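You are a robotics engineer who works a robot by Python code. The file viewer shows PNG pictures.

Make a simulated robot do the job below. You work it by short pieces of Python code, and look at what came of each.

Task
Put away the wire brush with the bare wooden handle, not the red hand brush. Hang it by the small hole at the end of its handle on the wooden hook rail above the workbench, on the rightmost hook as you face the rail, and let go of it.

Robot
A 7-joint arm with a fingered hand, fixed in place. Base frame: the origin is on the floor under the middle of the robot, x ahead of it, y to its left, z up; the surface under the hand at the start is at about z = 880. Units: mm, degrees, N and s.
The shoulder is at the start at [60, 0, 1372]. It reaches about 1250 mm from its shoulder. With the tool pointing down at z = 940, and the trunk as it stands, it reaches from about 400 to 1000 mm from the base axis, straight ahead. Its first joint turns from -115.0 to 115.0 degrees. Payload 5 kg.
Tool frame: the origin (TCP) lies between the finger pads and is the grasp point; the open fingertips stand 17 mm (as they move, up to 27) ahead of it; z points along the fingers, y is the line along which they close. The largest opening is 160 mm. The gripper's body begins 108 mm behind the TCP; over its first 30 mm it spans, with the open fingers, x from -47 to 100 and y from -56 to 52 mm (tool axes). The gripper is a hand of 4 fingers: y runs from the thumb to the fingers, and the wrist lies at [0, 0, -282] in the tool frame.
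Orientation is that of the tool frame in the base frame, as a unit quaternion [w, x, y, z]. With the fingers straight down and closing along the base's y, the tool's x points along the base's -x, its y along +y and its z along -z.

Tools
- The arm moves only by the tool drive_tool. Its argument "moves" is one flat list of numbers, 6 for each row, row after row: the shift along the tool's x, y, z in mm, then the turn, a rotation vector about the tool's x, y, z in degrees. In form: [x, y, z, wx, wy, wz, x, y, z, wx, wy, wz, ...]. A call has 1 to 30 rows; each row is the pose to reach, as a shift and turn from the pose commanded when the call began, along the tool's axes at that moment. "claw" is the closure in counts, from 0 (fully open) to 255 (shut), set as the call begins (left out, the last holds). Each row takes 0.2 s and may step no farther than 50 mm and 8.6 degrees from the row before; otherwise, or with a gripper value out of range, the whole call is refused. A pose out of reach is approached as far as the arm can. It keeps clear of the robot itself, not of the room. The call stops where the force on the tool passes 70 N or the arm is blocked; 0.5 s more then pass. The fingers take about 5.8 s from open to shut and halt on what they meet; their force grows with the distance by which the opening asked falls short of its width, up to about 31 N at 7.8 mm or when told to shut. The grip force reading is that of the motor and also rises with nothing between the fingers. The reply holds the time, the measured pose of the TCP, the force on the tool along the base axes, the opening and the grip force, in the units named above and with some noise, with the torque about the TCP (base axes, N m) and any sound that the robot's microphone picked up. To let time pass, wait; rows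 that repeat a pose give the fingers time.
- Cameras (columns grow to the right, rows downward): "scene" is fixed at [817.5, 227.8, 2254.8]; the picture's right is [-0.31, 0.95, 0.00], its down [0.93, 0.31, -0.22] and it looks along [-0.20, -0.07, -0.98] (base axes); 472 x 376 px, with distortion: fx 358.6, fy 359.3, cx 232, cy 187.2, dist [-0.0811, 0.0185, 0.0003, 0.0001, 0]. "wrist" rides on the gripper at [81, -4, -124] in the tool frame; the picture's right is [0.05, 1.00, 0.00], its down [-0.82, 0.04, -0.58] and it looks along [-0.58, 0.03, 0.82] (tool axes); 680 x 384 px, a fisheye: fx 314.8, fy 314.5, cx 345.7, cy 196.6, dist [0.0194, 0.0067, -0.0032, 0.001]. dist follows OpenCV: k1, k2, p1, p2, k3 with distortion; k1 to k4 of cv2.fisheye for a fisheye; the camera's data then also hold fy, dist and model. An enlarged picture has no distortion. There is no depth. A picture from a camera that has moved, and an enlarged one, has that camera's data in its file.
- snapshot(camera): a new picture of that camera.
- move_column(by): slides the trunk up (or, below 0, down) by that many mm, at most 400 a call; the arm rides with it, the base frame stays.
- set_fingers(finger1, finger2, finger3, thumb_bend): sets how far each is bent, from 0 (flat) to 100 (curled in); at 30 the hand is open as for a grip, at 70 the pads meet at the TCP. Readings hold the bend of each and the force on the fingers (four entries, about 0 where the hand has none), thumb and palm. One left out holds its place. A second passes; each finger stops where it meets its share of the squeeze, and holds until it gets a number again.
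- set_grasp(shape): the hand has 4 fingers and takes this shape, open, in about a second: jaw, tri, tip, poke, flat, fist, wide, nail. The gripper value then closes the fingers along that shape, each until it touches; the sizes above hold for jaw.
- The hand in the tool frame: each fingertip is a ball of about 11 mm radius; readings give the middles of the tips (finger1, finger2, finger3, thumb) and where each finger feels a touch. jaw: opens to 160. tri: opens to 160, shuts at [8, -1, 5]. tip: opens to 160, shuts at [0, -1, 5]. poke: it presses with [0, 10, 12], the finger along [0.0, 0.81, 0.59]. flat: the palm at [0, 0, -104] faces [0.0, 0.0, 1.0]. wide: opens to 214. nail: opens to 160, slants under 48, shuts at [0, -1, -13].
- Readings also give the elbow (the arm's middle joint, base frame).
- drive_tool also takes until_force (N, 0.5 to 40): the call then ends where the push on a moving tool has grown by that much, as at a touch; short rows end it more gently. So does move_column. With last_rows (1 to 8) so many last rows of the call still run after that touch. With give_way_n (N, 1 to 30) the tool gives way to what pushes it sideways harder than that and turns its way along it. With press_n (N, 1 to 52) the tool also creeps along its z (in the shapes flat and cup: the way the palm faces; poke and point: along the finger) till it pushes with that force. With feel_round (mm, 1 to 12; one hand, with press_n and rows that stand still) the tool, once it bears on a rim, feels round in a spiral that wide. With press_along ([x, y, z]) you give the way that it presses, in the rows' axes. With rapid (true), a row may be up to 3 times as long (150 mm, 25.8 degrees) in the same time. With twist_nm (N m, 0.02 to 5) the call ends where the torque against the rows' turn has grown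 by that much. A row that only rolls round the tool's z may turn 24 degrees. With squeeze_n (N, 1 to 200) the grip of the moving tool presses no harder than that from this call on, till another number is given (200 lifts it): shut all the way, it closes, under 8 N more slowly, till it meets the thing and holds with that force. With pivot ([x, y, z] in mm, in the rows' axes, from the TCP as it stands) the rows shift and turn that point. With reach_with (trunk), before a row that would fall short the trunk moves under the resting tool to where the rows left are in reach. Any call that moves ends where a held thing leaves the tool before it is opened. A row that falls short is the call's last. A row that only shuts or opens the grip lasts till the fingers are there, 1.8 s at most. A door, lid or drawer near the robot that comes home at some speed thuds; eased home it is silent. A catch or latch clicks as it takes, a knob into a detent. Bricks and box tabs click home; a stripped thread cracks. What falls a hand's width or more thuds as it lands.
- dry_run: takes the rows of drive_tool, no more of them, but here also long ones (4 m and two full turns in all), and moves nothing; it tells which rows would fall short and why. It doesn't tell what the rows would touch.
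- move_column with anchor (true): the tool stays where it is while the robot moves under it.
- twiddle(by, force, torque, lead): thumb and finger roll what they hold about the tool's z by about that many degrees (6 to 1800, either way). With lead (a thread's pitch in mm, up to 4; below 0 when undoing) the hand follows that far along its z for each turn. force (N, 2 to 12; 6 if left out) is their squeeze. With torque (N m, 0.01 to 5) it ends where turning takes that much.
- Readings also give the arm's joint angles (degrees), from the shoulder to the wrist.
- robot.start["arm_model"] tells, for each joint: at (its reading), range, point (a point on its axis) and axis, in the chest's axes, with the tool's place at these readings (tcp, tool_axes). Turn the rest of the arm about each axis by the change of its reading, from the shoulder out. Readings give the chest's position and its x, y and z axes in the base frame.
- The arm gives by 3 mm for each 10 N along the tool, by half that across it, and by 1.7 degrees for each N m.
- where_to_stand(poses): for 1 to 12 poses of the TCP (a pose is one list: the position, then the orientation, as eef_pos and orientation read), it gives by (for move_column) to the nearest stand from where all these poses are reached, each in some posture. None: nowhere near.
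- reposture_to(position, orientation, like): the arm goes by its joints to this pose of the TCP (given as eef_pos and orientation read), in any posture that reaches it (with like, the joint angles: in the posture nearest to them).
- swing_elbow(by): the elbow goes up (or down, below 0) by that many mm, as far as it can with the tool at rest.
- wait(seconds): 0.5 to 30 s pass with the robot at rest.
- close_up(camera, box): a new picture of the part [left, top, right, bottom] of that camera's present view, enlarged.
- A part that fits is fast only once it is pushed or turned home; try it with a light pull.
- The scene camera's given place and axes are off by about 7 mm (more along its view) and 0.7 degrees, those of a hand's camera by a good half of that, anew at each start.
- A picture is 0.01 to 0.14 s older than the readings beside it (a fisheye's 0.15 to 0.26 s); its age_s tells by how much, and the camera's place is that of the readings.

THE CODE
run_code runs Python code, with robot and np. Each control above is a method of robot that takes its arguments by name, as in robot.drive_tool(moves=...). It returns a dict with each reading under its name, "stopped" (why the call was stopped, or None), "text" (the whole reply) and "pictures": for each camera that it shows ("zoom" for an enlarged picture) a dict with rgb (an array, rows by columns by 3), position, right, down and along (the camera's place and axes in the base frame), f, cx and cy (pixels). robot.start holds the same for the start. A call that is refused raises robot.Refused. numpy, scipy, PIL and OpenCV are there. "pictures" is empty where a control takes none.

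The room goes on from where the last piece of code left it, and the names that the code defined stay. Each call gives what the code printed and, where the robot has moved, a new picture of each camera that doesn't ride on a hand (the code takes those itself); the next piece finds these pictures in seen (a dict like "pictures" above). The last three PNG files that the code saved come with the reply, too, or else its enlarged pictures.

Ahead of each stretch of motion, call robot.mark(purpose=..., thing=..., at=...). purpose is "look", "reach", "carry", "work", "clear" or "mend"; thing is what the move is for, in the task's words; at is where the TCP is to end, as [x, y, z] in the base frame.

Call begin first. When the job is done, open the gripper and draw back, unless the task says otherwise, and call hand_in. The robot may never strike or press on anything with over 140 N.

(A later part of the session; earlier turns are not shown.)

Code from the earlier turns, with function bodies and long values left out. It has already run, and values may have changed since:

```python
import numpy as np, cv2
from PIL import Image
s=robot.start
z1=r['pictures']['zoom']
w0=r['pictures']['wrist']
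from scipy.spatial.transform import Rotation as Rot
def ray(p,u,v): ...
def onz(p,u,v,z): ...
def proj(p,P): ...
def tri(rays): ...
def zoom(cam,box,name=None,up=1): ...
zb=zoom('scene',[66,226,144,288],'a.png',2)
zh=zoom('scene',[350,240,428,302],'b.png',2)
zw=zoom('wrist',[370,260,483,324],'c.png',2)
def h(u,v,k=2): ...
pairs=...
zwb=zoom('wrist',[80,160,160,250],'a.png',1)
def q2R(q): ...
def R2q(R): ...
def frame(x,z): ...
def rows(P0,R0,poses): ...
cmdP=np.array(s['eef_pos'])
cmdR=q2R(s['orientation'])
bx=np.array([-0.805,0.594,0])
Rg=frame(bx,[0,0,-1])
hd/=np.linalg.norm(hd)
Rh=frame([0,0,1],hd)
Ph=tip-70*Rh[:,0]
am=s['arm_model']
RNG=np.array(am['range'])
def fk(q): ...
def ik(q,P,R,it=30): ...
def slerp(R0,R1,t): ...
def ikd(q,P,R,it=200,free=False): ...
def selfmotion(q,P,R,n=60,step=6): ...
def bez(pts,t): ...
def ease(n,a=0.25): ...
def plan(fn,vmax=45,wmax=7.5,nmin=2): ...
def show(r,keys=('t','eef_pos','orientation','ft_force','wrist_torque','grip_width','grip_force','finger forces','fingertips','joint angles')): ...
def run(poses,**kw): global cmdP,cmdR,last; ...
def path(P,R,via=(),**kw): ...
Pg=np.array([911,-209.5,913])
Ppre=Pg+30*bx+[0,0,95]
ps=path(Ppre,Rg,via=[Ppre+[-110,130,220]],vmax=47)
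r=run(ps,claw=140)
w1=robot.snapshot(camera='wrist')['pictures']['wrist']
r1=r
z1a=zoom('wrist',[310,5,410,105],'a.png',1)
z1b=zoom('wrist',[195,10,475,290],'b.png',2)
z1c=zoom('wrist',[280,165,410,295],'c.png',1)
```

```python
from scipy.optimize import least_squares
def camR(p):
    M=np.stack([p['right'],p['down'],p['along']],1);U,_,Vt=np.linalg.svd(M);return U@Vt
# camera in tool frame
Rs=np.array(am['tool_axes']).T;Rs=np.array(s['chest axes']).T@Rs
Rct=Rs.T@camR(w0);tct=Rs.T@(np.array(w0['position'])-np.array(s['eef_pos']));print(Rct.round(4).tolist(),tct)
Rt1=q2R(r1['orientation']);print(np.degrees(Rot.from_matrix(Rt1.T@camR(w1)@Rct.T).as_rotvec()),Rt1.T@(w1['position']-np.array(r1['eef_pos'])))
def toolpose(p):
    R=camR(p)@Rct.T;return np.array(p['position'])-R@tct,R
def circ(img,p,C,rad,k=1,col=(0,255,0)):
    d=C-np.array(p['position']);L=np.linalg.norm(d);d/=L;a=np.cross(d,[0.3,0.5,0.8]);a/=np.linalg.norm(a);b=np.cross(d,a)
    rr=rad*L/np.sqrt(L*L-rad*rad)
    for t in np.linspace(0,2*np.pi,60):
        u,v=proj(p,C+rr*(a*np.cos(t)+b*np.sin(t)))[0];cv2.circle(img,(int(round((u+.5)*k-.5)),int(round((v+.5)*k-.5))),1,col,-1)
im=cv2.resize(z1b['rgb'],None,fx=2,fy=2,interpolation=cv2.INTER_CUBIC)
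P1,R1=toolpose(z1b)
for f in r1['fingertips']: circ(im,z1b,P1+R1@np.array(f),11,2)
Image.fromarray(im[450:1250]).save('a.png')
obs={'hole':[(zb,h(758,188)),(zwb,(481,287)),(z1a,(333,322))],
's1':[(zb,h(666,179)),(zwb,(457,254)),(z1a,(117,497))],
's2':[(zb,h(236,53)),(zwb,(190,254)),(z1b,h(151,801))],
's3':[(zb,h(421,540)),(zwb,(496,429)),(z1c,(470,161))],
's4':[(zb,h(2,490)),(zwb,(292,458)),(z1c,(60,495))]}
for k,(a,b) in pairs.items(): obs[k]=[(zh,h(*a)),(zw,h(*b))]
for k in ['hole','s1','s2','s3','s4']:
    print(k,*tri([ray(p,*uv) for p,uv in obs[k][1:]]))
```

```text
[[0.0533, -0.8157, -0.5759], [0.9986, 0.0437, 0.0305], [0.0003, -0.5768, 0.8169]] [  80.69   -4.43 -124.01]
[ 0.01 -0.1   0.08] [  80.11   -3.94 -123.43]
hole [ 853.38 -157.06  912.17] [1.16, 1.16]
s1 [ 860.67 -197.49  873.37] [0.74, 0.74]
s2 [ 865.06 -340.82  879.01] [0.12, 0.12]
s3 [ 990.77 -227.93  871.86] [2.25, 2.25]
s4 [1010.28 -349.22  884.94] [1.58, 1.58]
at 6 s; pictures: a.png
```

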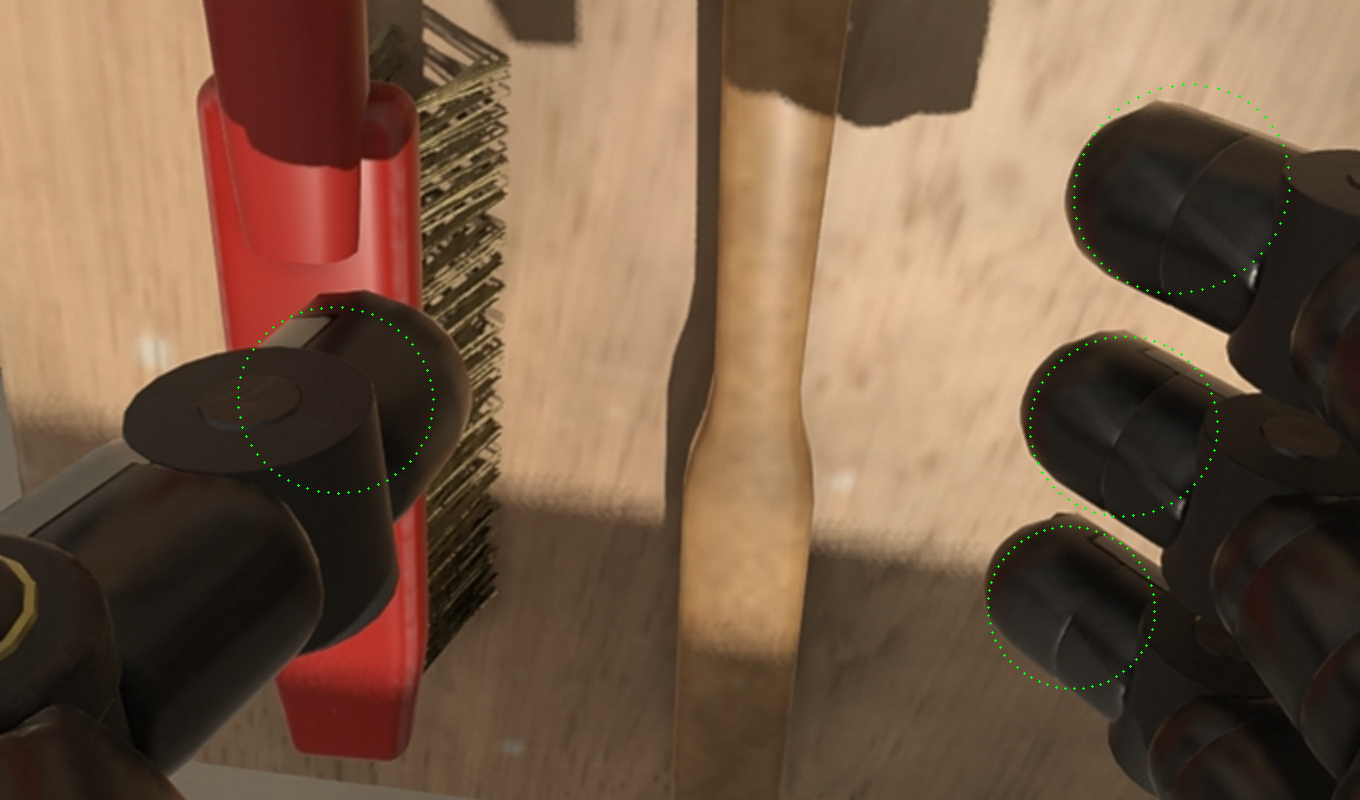

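```python
def isscene(p): return abs(p['position'][2]-2254.8)<1
def cray(p,uv,x,dp=None):
    o,d=ray(p,*uv)
    if isscene(p): return o+x[6:9],Rot.from_rotvec(np.radians(x[9:12])).apply(d)
    P,R=toolpose(p)
    o=o+R@x[0:3];d=R@Rot.from_rotvec(np.radians(x[3:6])).apply(R.T@d)
    if dp is not None: o=o+dp[:3];d=Rot.from_rotvec(np.radians(dp[3:])).apply(d)
    return o,d
def ba(obs,level=(),verbose=True):
    keys=list(obs);stands=[]
    def sid(p):
        for i,c in enumerate(stands):
            if np.linalg.norm(c-p['position'])<0.01: return i
        stands.append(np.array(p['position']));return len(stands)-1
    for k in keys:
        for p,uv in obs[k]:
            if not isscene(p): sid(p)
    ns=len(stands)
    X0=np.r_[np.zeros(12+6*ns),np.concatenate([tri([ray(p,*uv) for p,uv in obs[k]])[0] for k in keys])]
    def res(X):
        o=[X[0:3]/2.3,X[3:6]/0.3,X[6:9]/[5,5,9],X[9:12]/0.5]
        D=X[12:12+6*ns].reshape(-1,6);o.append((D/[.3,.3,.3,.07,.07,.07]).ravel())
        Q=X[12+6*ns:].reshape(-1,3)
        for k,P in zip(keys,Q):
            for p,uv in obs[k]:
                c,d=cray(p,uv,X,None if isscene(p) else D[sid(p)]);v=P-c
                o.append(np.cross(v/np.linalg.norm(v),d)/0.0008)
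        if level:
            z=np.array([Q[keys.index(k)][2] for k in level]);o.append((z-z.mean())/0.2)
        return np.concatenate(o)
    so=least_squares(res,X0);X=so.x;sd=np.sqrt(np.diag(np.linalg.inv(so.jac.T@so.jac)))
    Q=dict(zip(keys,X[12+6*ns:].reshape(-1,3)))
    if verbose:
        print('cost',so.cost,'cal',X[:12],'\nsd',sd[:12])
        for k,e in zip(keys,sd[12+6*ns:].reshape(-1,3)): print(k,Q[k],e)
    return X[:12],Q
cal,Q=ba(obs,['s1','s2','s3','s4'])
def toolplane(p,uv,ax,val,x=np.zeros(12)):
    P,R=toolpose(p);o,d=cray(p,uv,x);o=R.T@(o-P);d=R.T@d;return o+d*(val-o[ax])/d[ax]
print('thumb distal joint',toolplane(z1b,h(250,852),0,14),toolplane(z1b,h(125,875),0,14))
print('thumb mid joint',toolplane(w1,h(320,457),0,16),toolplane(w1,h(255,480),0,16))
for nm,o in {'red corner':[(zb,h(524,85)),(zwb,(316,280)),(z1b,h(408,545))],'red hole':[(z1,(311,80)),(zwb,(315,164))],'red handle base':[(zb,h(436,109)),(z1b,h(356,702))],'red tip':[(zb,h(55,340)),(zwb,(212,450)),(z1b,h(398,1207))]}.items():
    P,e=tri([cray(p,uv,cal) for p,uv in o]);print(nm,P,e,'rel hole in tool axes',Rg.T@(P-Q['hole']))
```

```text
cost 3.7964824608141026 cal [ -0.16   0.35  -0.67  -0.22   0.05   0.15  -0.08   0.79 -10.19   0.34
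   0.09   0.18] 
sd [2.16 2.14 2.24 0.14 0.21 0.17 4.49 4.3  3.67 0.2  0.23 0.25]
hole [ 853.85 -157.03  907.66] [2.35 2.18 2.9 ]
s1 [ 861.64 -198.11  867.79] [2.37 2.22 2.9 ]
s2 [ 867.32 -348.39  867.8 ] [2.31 2.47 2.9 ]
s3 [ 992.01 -229.1   867.76] [2.72 2.44 2.9 ]
s4 [1021.89 -363.11  867.81] [2.8  2.72 2.91]
tip [ 653.82  562.31 1321.77] [3.67 2.6  3.36]
base [ 706.06  614.41 1309.34] [3.92 2.86 3.45]
screw [ 736.93  585.06 1283.19] [3.89 2.75 3.49]
cornBot [ 751.83  573.41 1259.39] [3.89 2.73 3.57]
cornTop [ 751.48  573.54 1347.37] [3.83 2.72 3.15]
cornTopWall [ 762.76  584.8  1347.1 ] [3.87 2.77 3.18]
thumb distal joint [ 14.   -48.63 -19.71] [ 14.   -58.66 -24.68]
thumb mid joint [ 16.   -62.34 -55.  ] [ 16.   -72.03 -61.96]
red corner [ 847.91 -236.42  915.16] [1.65, 0.35, 1.34] rel hole in tool axes [-42.36 -67.41  -7.5 ]
red hole [ 756.55 -175.89  942.62] [0.64, 0.64] rel hole in tool axes [ 67.1  -72.95 -34.96]
red handle base [ 861.93 -253.94  934.28] [0.12, 0.12] rel hole in tool axes [-64.04 -73.18 -26.62]
red tip [ 965.92 -341.95  924.32] [0.32, 0.75, 0.84] rel hole in tool axes [-199.98  -82.26  -16.65]
at 6 s; pictures: none, as the robot has not moved
```

```python
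def conz(p,uv,z):
    o,d=cray(p,uv,cal);return o+d*(z-o[2])/d[2]
E=[((730,270),(872,278)),((726,400),(857,407)),((722,560),(834,566)),((719,700),(817,705)),((715,825),(801,830)),((686,930),(813,936)),((680,1060),(801,1066)),((674,1230),(781,1236))]
C=[]
for a,b in E:
    A=conz(z1b,h(*a),901);B=conz(z1b,h(*b),901);C.append((A+B)/2);print((A+B)/2,np.linalg.norm(A-B).round(1),Rg.T@((A+B)/2-Q['hole']))
print('end',Rg.T@(conz(z1a,(335,189),901)-Q['hole']),'tip',Rg.T@(conz(z1c,(327,611),906)-Q['hole']),'tip scene',Rg.T@(conz(zb,h(58,668),903)-Q['hole']))
print('hole dia',np.linalg.norm(conz(z1a,(298,319),907.7)-conz(z1a,(368,322),907.7)))
def crop(p,c,r,k,name,gain=None):
    a=p['rgb'][c[1]-r:c[1]+r,c[0]-r:c[0]+r].astype(float)
    lo,hi=np.percentile(a,0.5),np.percentile(a,99.5);a=np.clip((a-lo)/(hi-lo)*255,0,255).astype(np.uint8)
    Image.fromarray(a).resize((2*r*k,2*r*k),Image.BICUBIC).save(name)
crop(z1a,(333,322),60,6,'a.png');crop(zb,(379,94),30,12,'b.png');crop(zwb,(481,300),60,6,'c.png')
print(z1a['f'],cray(z1a,(333,322),cal)[1],cray(zb,(379,94),cal)[1])
```

```text
[ 852.88 -156.26  901.  ] 23.6 [1.24 0.04 6.66]
[ 869.16 -168.38  901.  ] 23.0 [-19.06  -0.04   6.66]
[ 891.72 -185.58  901.  ] 21.1 [-47.42  -0.49   6.66]
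[ 914.57 -202.55  901.  ] 19.7 [-75.89  -0.58   6.66]
[ 937.78 -220.07  901.  ] 18.5 [-104.96   -0.9     6.66]
[ 959.89 -236.76  901.  ] 28.9 [-132.67   -1.19    6.66]
[ 991.21 -259.96  901.  ] 29.7 [-171.64   -1.27    6.66]
[1040.22 -296.69  901.  ] 29.3 [-232.89   -1.73    6.66]
end [13.33 -0.55  6.66] tip [-250.21   -1.12    1.66] tip scene [-256.08   -0.29    4.66]
hole dia 8.444681558546936
1691.1 [ 0.14 -0.04 -0.99] [ 0.03 -0.28 -0.96]
at 6 s; pictures: a.png, b.png, c.png
```

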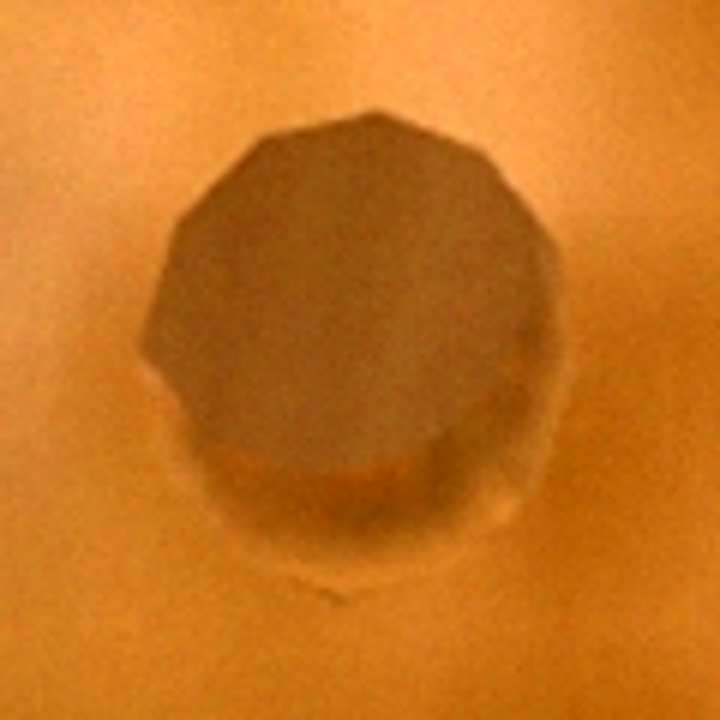

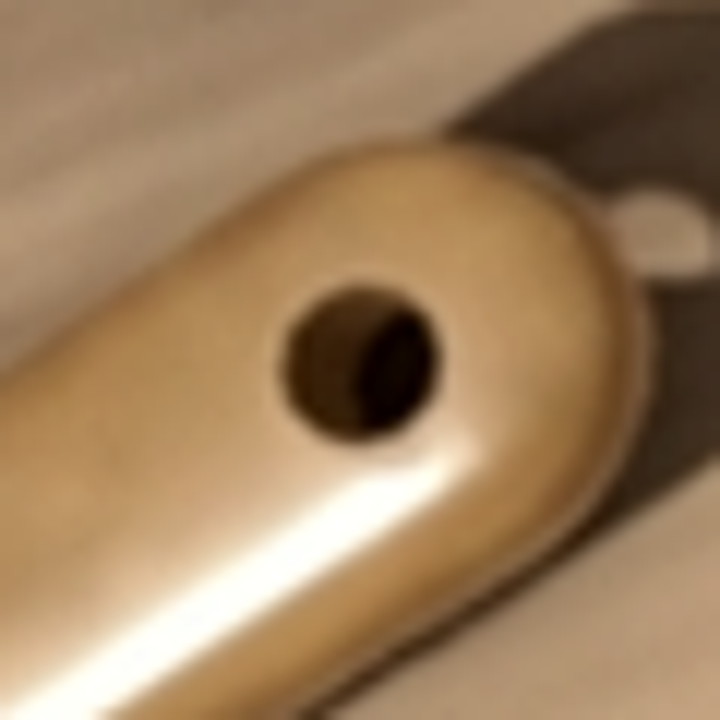

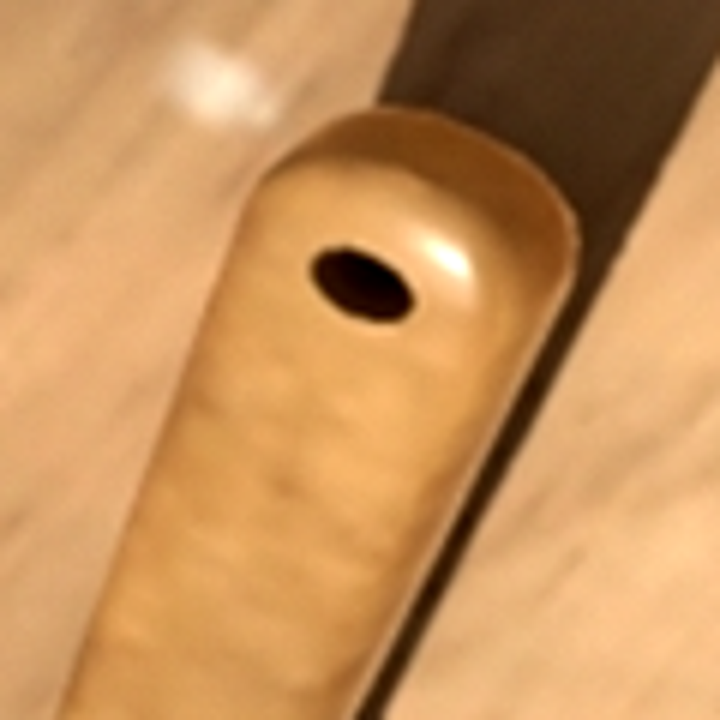

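```python
C=np.array(C);bx=(C[0]-C[-1]);bx/=np.linalg.norm(bx);print(bx)
Rg=frame(bx,[0,0,-1]);Pg=Q['hole']-68*bx;Pg[2]=905.5
def meas():
    ps=[robot.snapshot(camera='wrist')['pictures']['wrist'] for _ in range(1)]
    return toolpose(ps[0])
def comp(P,R):
    Pm,Rm=meas();return cmdP+(np.array(P)-Pm),R@Rm.T@cmdR
Pc,Rc=comp(Pg,Rg);print(Pg,Pc)
robot.mark(purpose='reach',thing='wire brush with the bare wooden handle',at=[float(v) for v in Pg])
ps=path(Pc,Rc,via=[Pc+[0,0,45]],vmax=22);print(len(ps))
r=run(ps,claw=185);show(r);r2=r
w2=robot.snapshot(camera='wrist')['pictures']['wrist']
Image.fromarray(w2['rgb']).resize((1360,768),Image.BICUBIC).save('a.png')
z2a=zoom('wrist',[310,0,420,110],'b.png',1)
z2b=zoom('wrist',[190,0,510,320],'c.png',2)
```

```text
[-0.8  0.6  0. ]
[ 908.26 -197.82  905.5 ] [ 906.65 -197.    904.03]
6
t: 7.2
eef_pos: [907.7, -196.8, 906.7]
orientation: [0.001, 0.316, 0.949, 0.003]
ft_force: [1.4, -0.3, -0.1]
wrist_torque: [-0.01, 0.0, 0.0]
grip_width: 42.1
grip_force: 0.0
shape: jaw
bend: [59.0, 59.0, 59.0, 59.0]
finger forces: [0.0, 0.0, 0.0, 0.0, 0.2, 0.0]
fingertips: [[30.0, 31.4, 6.9], [0.5, 33.1, 7.3], [-30.2, 32.3, 7.6], [0.7, -34.4, 3.8]]
joint angles: [11.1, 75.3, -4.4, 55.8, 6.1, 48.9, -69.4]
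elbow: [543.0, -100.5, 1454.7]
joints allow a turn about the tool's z of: [260.0, -120.0]
trunk travel left (down, up): [-727.0, 263.0]
chest position: [0.2, -0.0, 1372.2]
chest axes: [[1.0, 0.0, -0.0002], [0.0, 1.0, -0.0001], [0.0002, 0.0001, 1.0]]
at 7 s; pictures: scene, a.png, b.png, c.png
```

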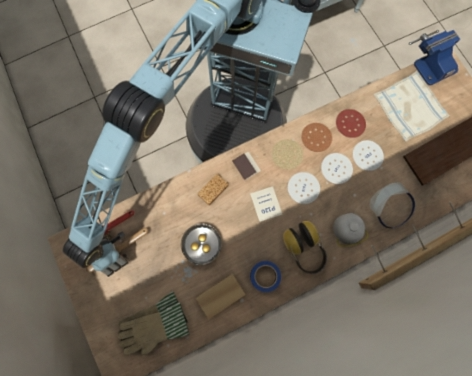

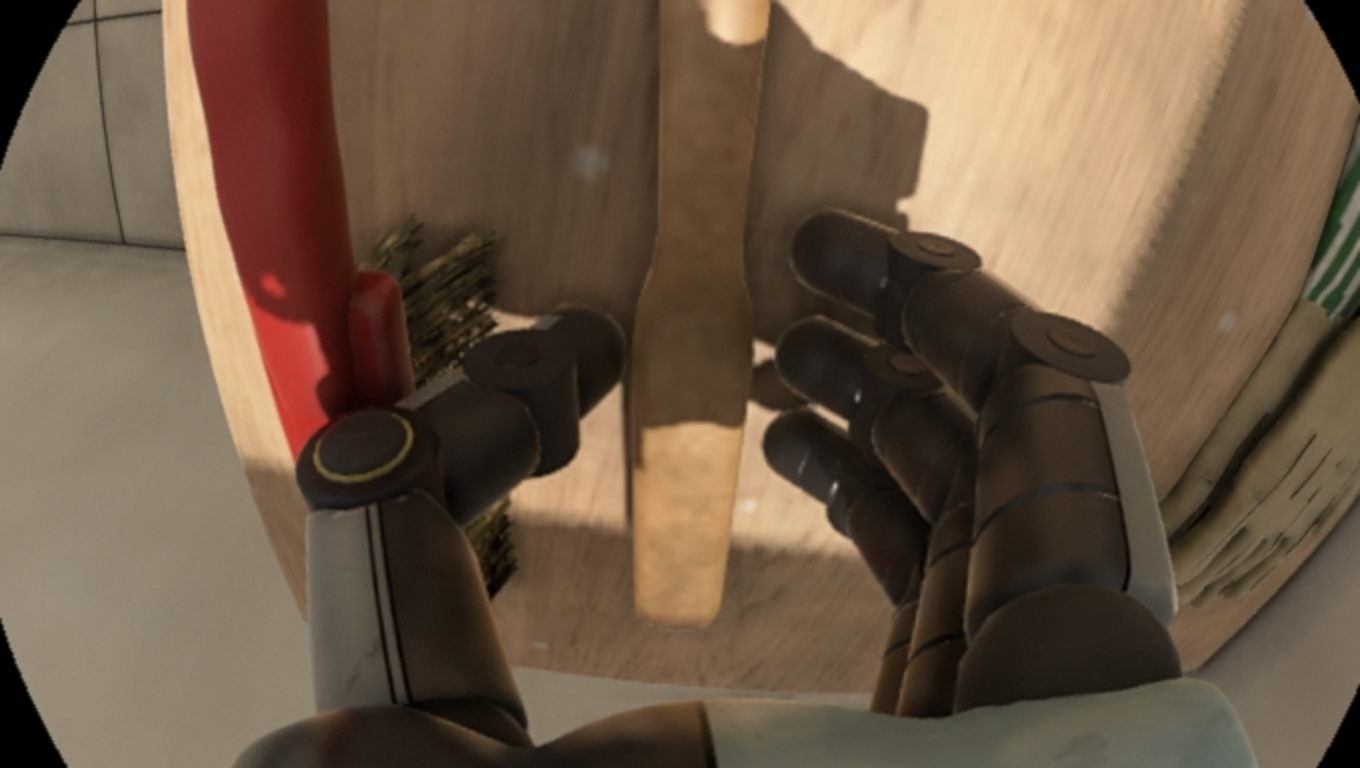

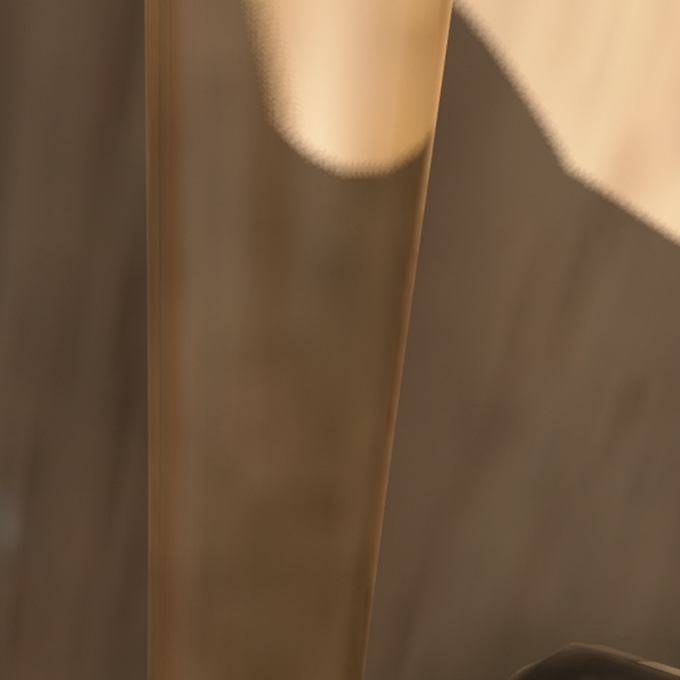

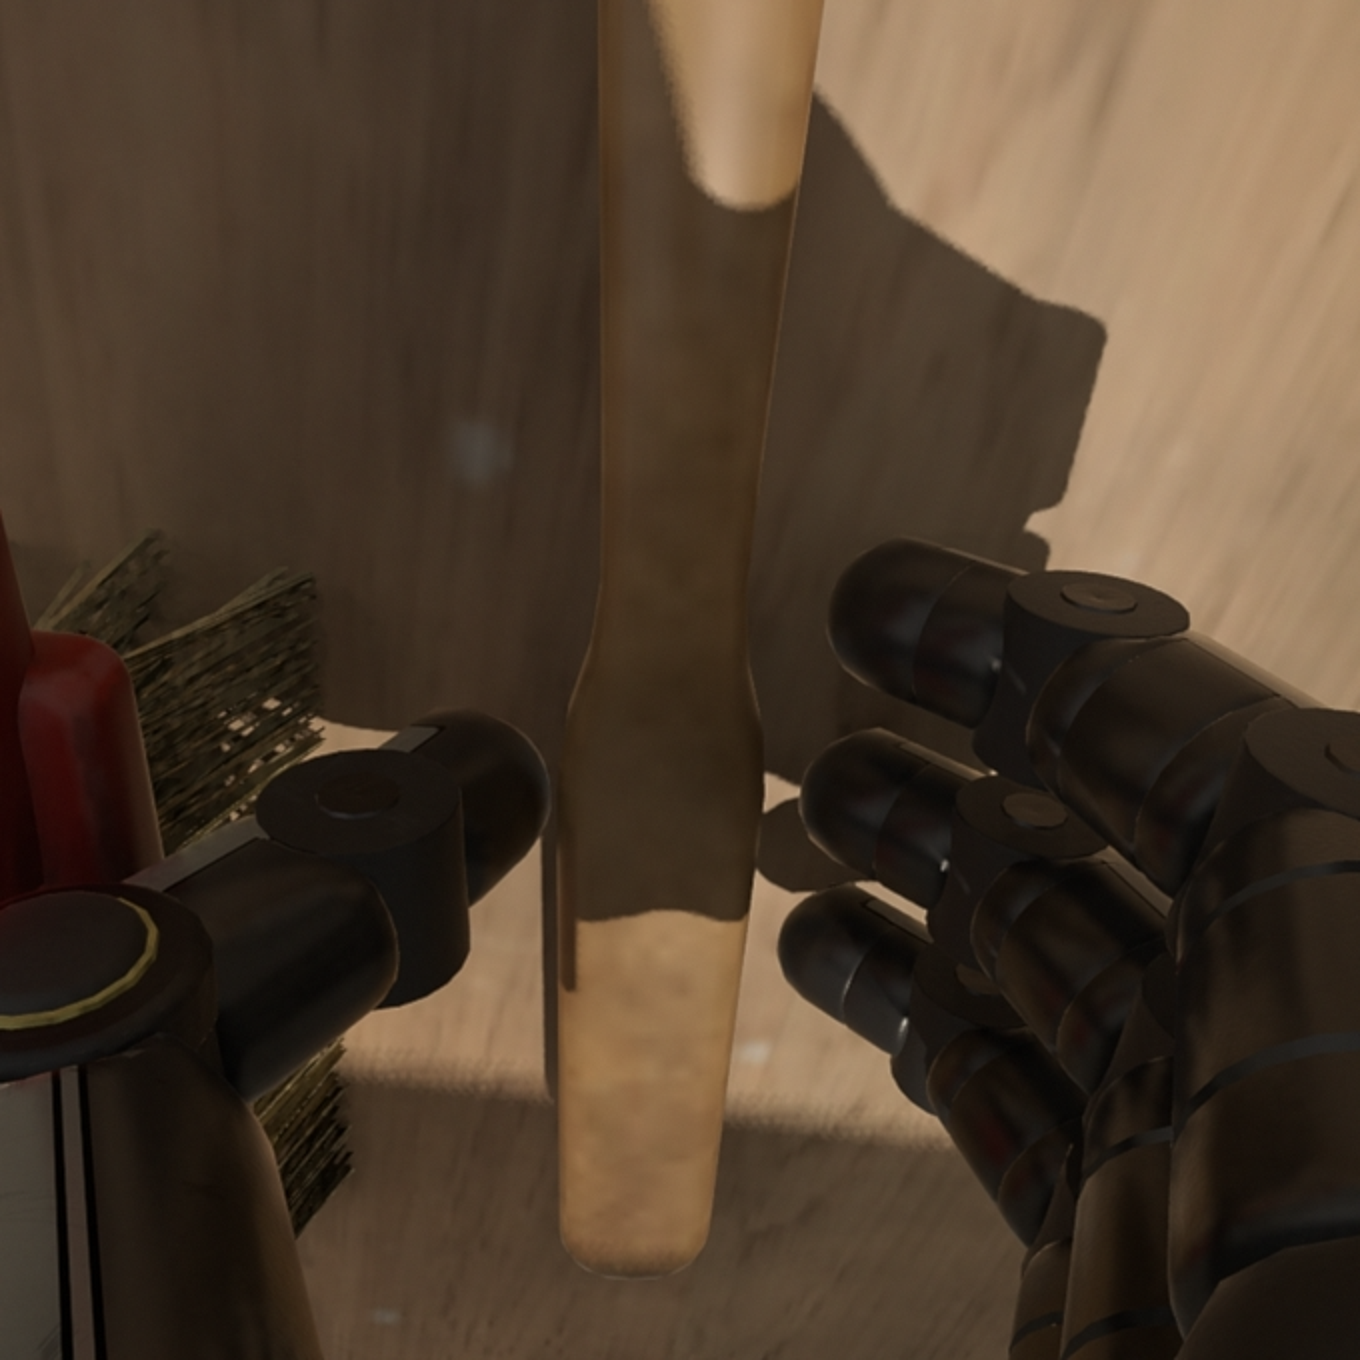

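```python
zb2=zoom('scene',[60,190,180,290],'a.png',2)
zb3=zoom('scene',[100,205,178,267],'b.png',2)
z2c=zoom('wrist',[190,0,510,320],'c.png',1)
print(np.abs(cv2.GaussianBlur(z2c['rgb'],(0,0),2).astype(int)-cv2.GaussianBlur(z2b['rgb'],(0,0),2)).max())
E2=[((599,10),(823,20)),((601,200),(796,209)),((602,400),(768,408)),((601,560),(750,567)),((566,730),(763,740)),((561,1000),(737,1008)),((560,1220),(712,1227))]
C2=[]
for a,b in E2:
    A=conz(z2b,h(*a),901);B=conz(z2b,h(*b),901);C2.append((A+B)/2);print((A+B)/2,np.linalg.norm(A-B).round(1),Rg.T@((A+B)/2-Q['hole']))
print('tip',Rg.T@(conz(z2b,h(632,1278),903)-Q['hole']))
```

```text
8
[ 839.17 -142.54  901.  ] 21.4 [20.44  2.79  6.66]
[ 851.45 -151.86  901.  ] 20.3 [5.02 2.69 6.66]
[ 866.92 -163.66  901.  ] 19.0 [-14.44   2.54   6.66]
[ 881.86 -174.84  901.  ] 18.6 [-33.09   2.55   6.66]
[ 901.14 -189.37  901.  ] 27.2 [-57.23   2.49   6.66]
[ 941.31 -219.35  901.  ] 29.1 [-107.36    2.59    6.66]
[ 988.12 -254.37  901.  ] 30.0 [-165.82    2.65    6.66]
tip [-180.95    2.35    4.66]
at 7 s; pictures: a.png, b.png, c.png
```

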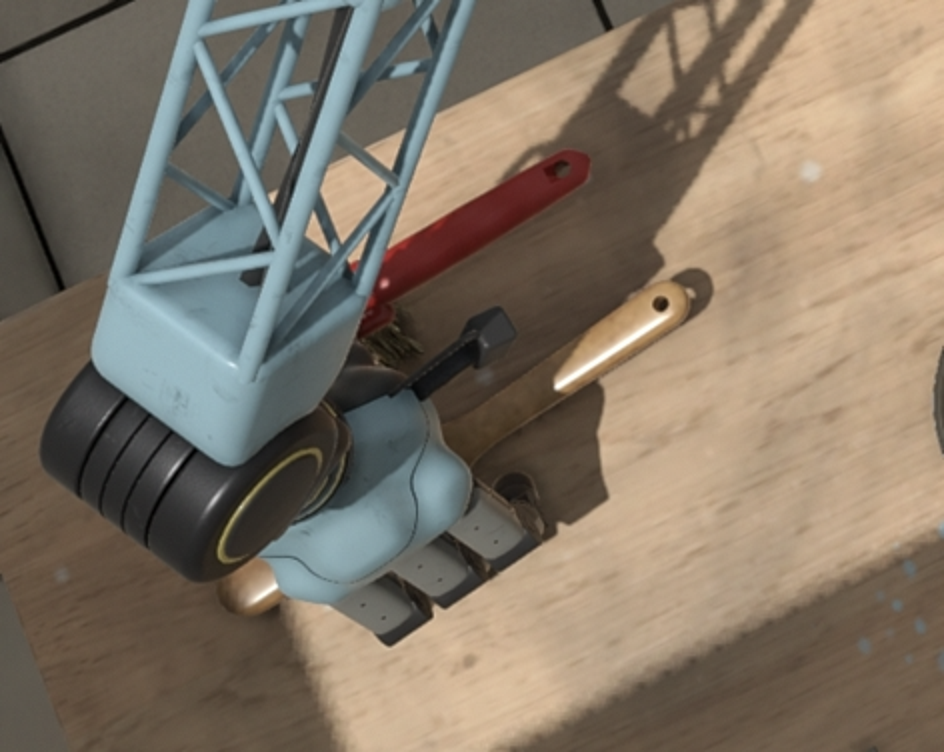

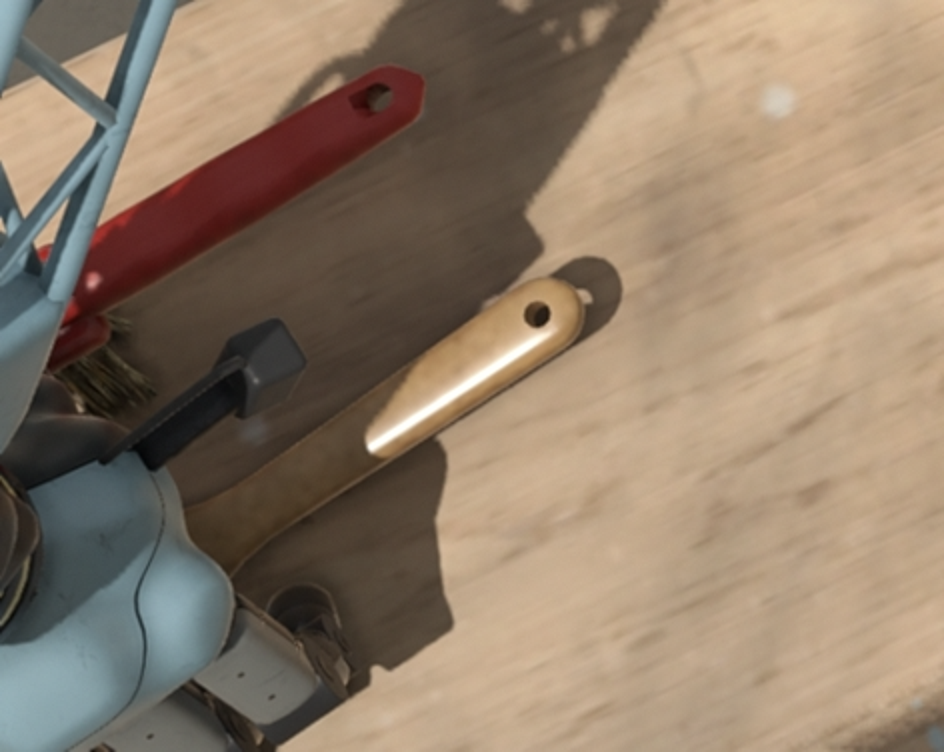

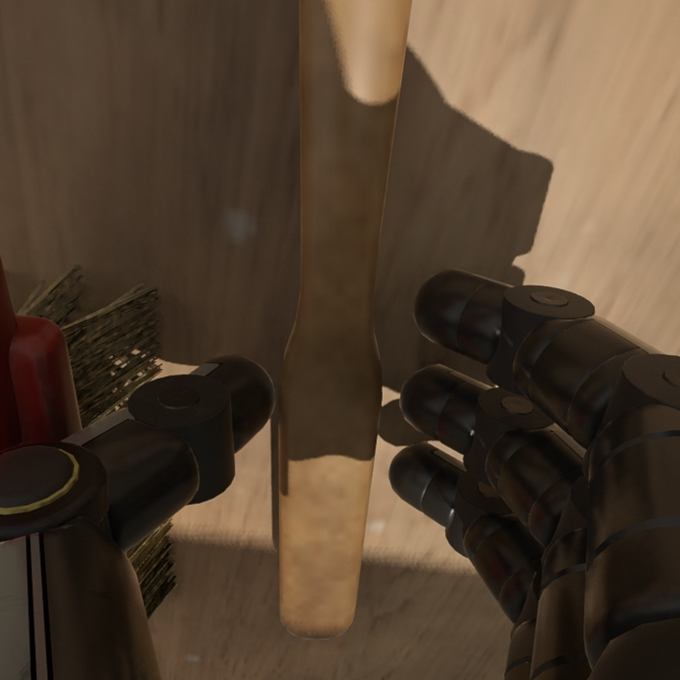

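```python
print('red hole before/after',conz(z1,(311,80),942.6),conz(zb3,h(373,100),942.6))
dsh=conz(zb3,h(537,314),907.7)-conz(zb,h(758,188),907.7);print(Rg.T@dsh)
C2=np.array(C2);bx=C2[0]-C2[-1];bx/=np.linalg.norm(bx)
hole2=Q['hole']+Rg@np.array([(Rg.T@dsh)[0],2.75,0])
Rg=frame(bx,[0,0,-1]);Pg=hole2-68*bx;Pg[2]=906
Pc,Rc=comp(Pg,Rg);print(Pg,Pc,cmdP)
robot.mark(purpose='reach',thing='wire brush with the bare wooden handle',at=[float(v) for v in Pg])
ps=path(Pc,Rc,vmax=22);print(len(ps))
r=run(ps,claw=195);show(r);r3=r
w3=robot.snapshot(camera='wrist')['pictures']['wrist']
z3a=zoom('wrist',[310,0,420,110],'b.png',1)
z3b=zoom('wrist',[190,0,510,320],'c.png',2)
```

```text
red hole before/after [ 756.09 -176.38  942.6 ] [ 753.46 -178.6   942.6 ]
[69.15  0.28  0.  ]
[ 854.55 -154.18  906.  ] [ 851.92 -154.57  904.71] [ 906.65 -197.    904.03]
4
t: 8.6
eef_pos: [853.9, -154.6, 905.8]
orientation: [0.002, 0.315, 0.949, -0.003]
ft_force: [-0.6, 0.0, 1.1]
wrist_torque: [0.02, -0.01, 0.02]
grip_width: 37.6
grip_force: 0.0
shape: jaw
bend: [61.0, 61.0, 61.0, 61.0]
finger forces: [0.0, 0.1, 0.0, 0.0, 0.1, 0.0]
fingertips: [[30.3, 29.3, 5.7], [-0.3, 28.5, 6.4], [-30.1, 28.5, 6.0], [0.2, -30.7, 3.5]]
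joint angles: [8.3, 68.6, -4.4, 71.9, 5.8, 39.7, -67.7]
elbow: [537.0, -74.8, 1513.2]
joints allow a turn about the tool's z of: [270.0, -140.0]
trunk travel left (down, up): [-727.0, 263.0]
chest position: [0.1, -0.1, 1372.2]
chest axes: [[1.0, -0.0001, -0.0001], [0.0001, 1.0, 0.0], [0.0001, 0.0, 1.0]]
at 9 s; pictures: scene, b.png, c.png
```

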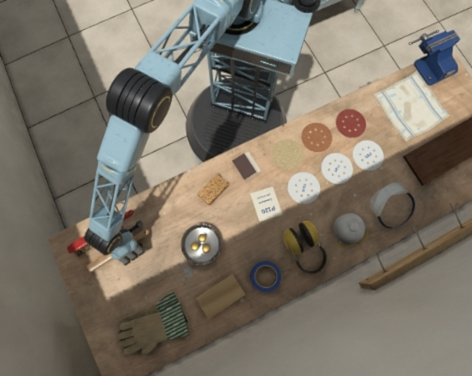

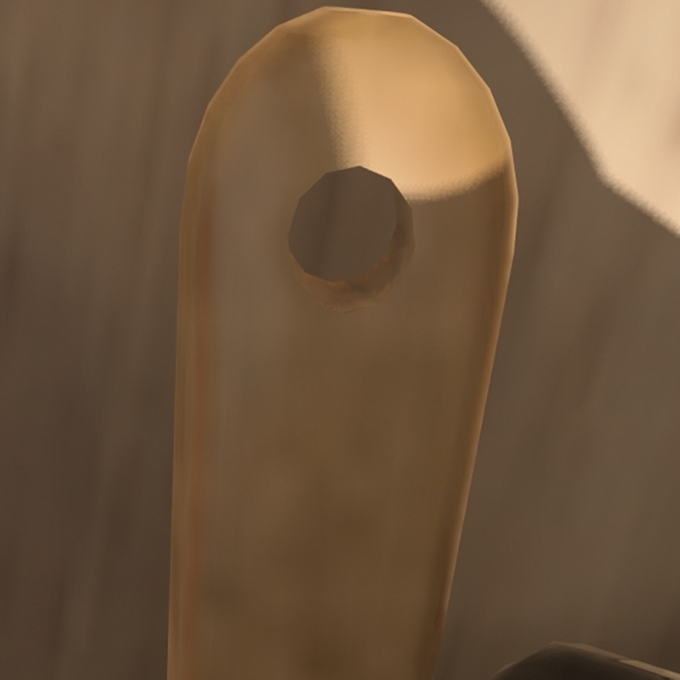

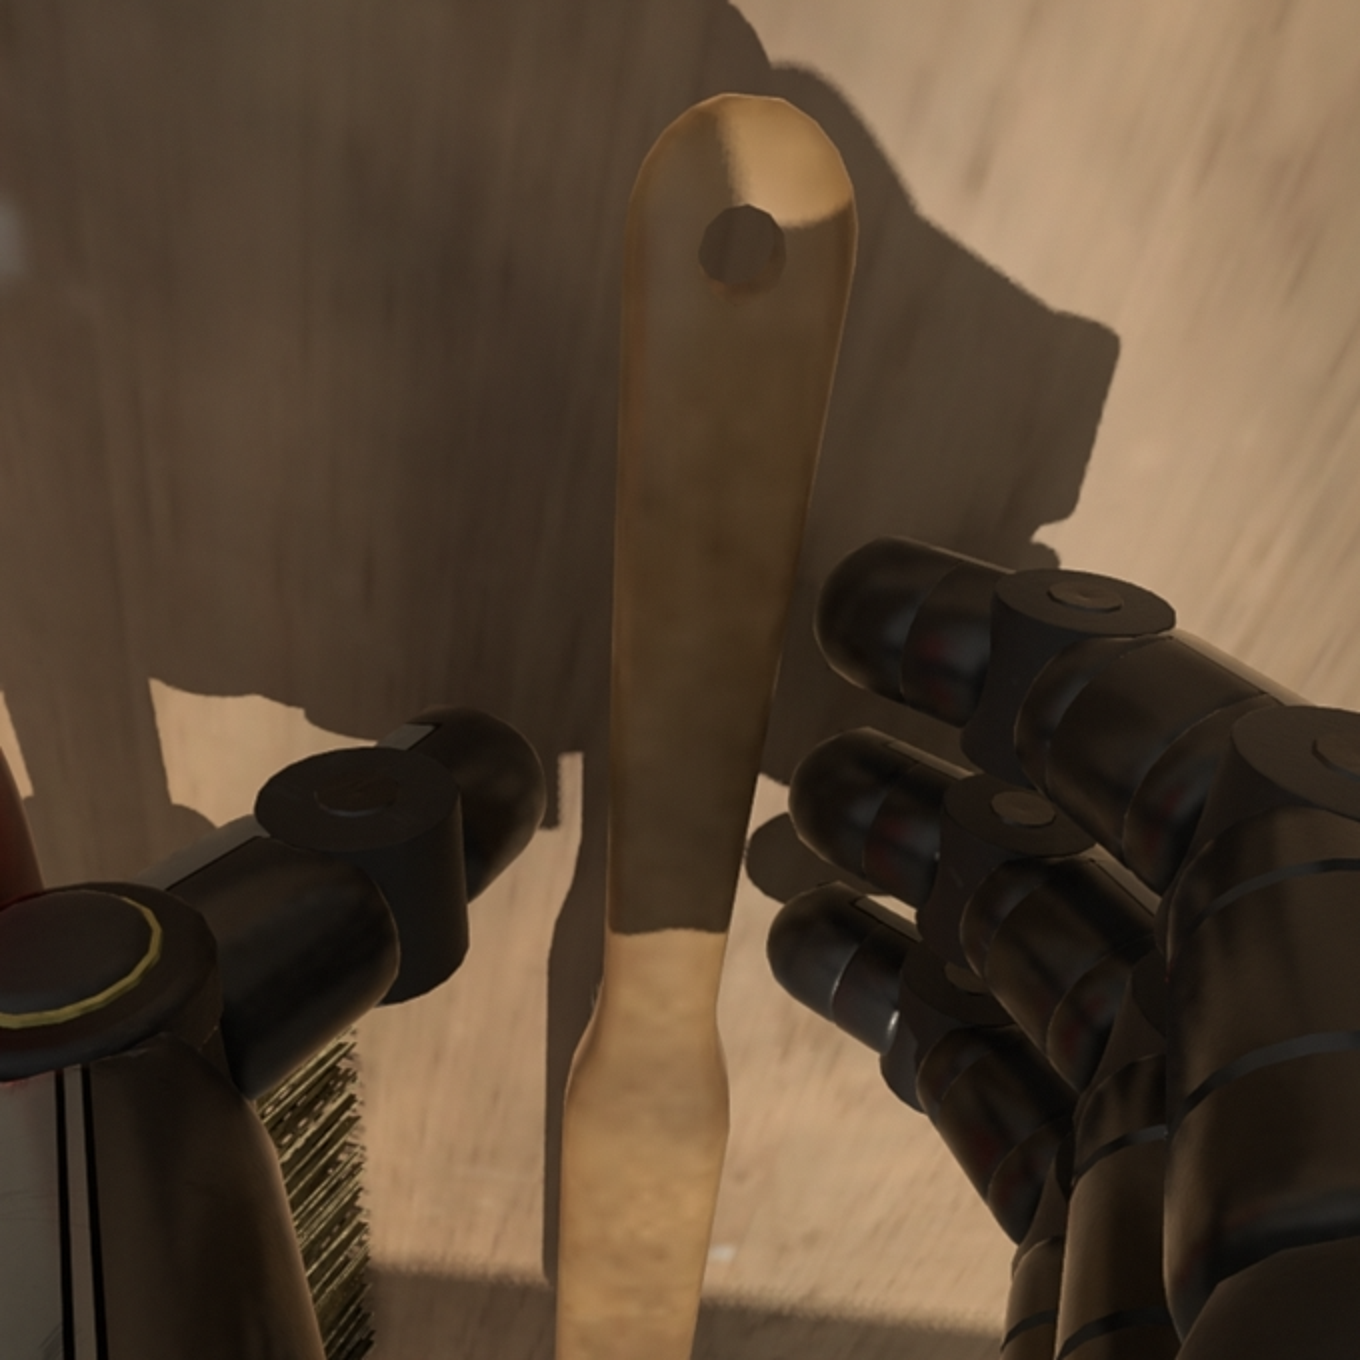

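```python
def edges(p,row,c0,c1,w=3):
    g=cv2.GaussianBlur(p['rgb'].astype(float),(0,0),1.0)[row-w:row+w+1].mean(0)
    d=np.linalg.norm(np.gradient(g,axis=0)*[1,1,1],axis=1)+2*np.abs(np.gradient(g[:,0]-g[:,2]))
    out=[]
    for c in (c0,c1):
        i=c-5+np.argmax(d[c-5:c+6]);a,b,cc=d[i-1:i+2];out.append(i+0.5*(a-cc)/(a-2*b+cc))
    return out
e1=edges(z1a,320,235,427);e3=edges(z3a,238,180,515);print(e1,e3)
for z in (896,898,900,902,904):
    print(z,[np.linalg.norm(conz(p,(e[0],rw),z)-conz(p,(e[1],rw),z)).round(2) for p,e,rw in((z1a,e1,320),(z3a,e3,238))],
      'hole-end',[np.linalg.norm((conz(p,a,z)-conz(p,b,z+7))[:2]).round(2) for p,a,b in((z1a,(340,189.5),(329.7,361.5)),(z3a,(370,10),(345,311)))])
obs['s1']+= [(z2b,h(478,449)),];obs['s3']+=[(z2b,h(753,1052)),(z3b,h(721,1253))];obs['s4']+=[(z2b,h(384,1316))]
obs['hole2']=[(zb3,h(537,314)),(z3a,(352,239))]
cal,Q=ba(obs,['s1','s2','s3','s4'])
z1n=zoom('scene',[50,190,170,300])
Image.fromarray(np.hstack([z1['rgb'][40:140,260:380],z1n['rgb'][40:140,260:380]])).resize((1200,500),Image.BICUBIC).save('a.png')
```

```text
[np.float64(233.54134658420514), np.float64(427.8477835371584)] [np.float64(178.7448830459789), np.float64(514.9987330358633)]
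896 [np.float64(24.6), np.float64(25.94)] hole-end [np.float64(17.97), np.float64(18.39)]
898 [np.float64(24.4), np.float64(25.55)] hole-end [np.float64(17.81), np.float64(18.1)]
900 [np.float64(24.19), np.float64(25.17)] hole-end [np.float64(17.65), np.float64(17.82)]
902 [np.float64(23.98), np.float64(24.78)] hole-end [np.float64(17.49), np.float64(17.53)]
904 [np.float64(23.78), np.float64(24.4)] hole-end [np.float64(17.33), np.float64(17.24)]
cost 20.081833525363223 cal [  0.39  -0.42  -1.11  -0.25   0.24  -0.03   0.14   0.4  -11.73   0.41
   0.17   0.27] 
sd [2.11 2.1  2.23 0.12 0.16 0.15 4.44 4.28 3.58 0.2  0.22 0.24]
hole [ 852.8  -155.66  907.47] [2.18 2.13 2.71]
s1 [ 860.6  -196.22  868.24] [2.13 2.16 2.48]
s2 [ 866.58 -345.95  868.28] [2.14 2.34 2.48]
s3 [ 990.64 -226.77  868.3 ] [2.31 2.34 2.48]
s4 [1020.16 -359.75  868.25] [2.4  2.52 2.48]
tip [ 652.29  562.48 1321.37] [3.44 2.54 3.27]
base [ 704.37  614.76 1308.74] [3.67 2.79 3.34]
screw [ 735.24  585.49 1282.53] [3.64 2.68 3.36]
cornBot [ 750.12  573.89 1258.69] [3.63 2.66 3.44]
cornTop [ 749.9   573.98 1346.74] [3.59 2.66 3.03]
cornTopWall [ 761.15  585.28 1346.43] [3.63 2.7  3.05]
hole2 [ 797.69 -108.22  929.95] [2.19 2.09 5.3 ]
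at 9 s; pictures: a.png
```

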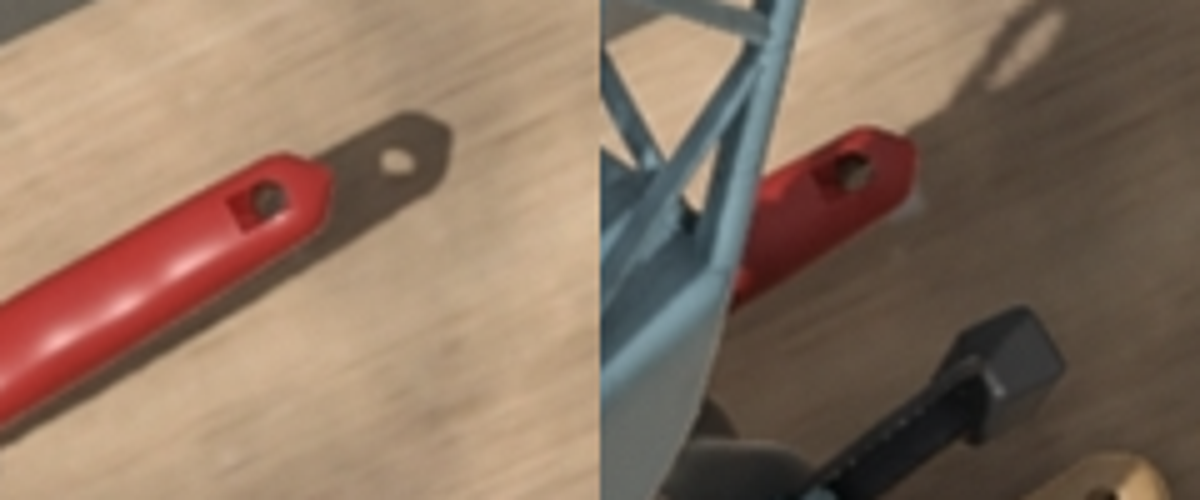

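```python
Image.fromarray(np.hstack([z1['rgb'],z1n['rgb']])).resize((1888,752),Image.BICUBIC).save('a.png')
rr=robot.snapshot(camera='wrist');w3n=rr['pictures']['wrist'];print(rr['text'],w3n['position'],w3['position'])
g=lambda p:cv2.cvtColor(p['rgb'],cv2.COLOR_RGB2GRAY)
Image.fromarray(np.dstack([g(w2),g(w3n),g(w3n)])).resize((1360,768),Image.BICUBIC).save('b.png')
Image.fromarray(w3n['rgb']).resize((1360,768),Image.BICUBIC).save('c.png')
```

```text
taken [ 786.7 -108.8 1030.1] [ 786.7 -108.8 1030.1]
at 9 s; pictures: a.png, b.png, c.png
```

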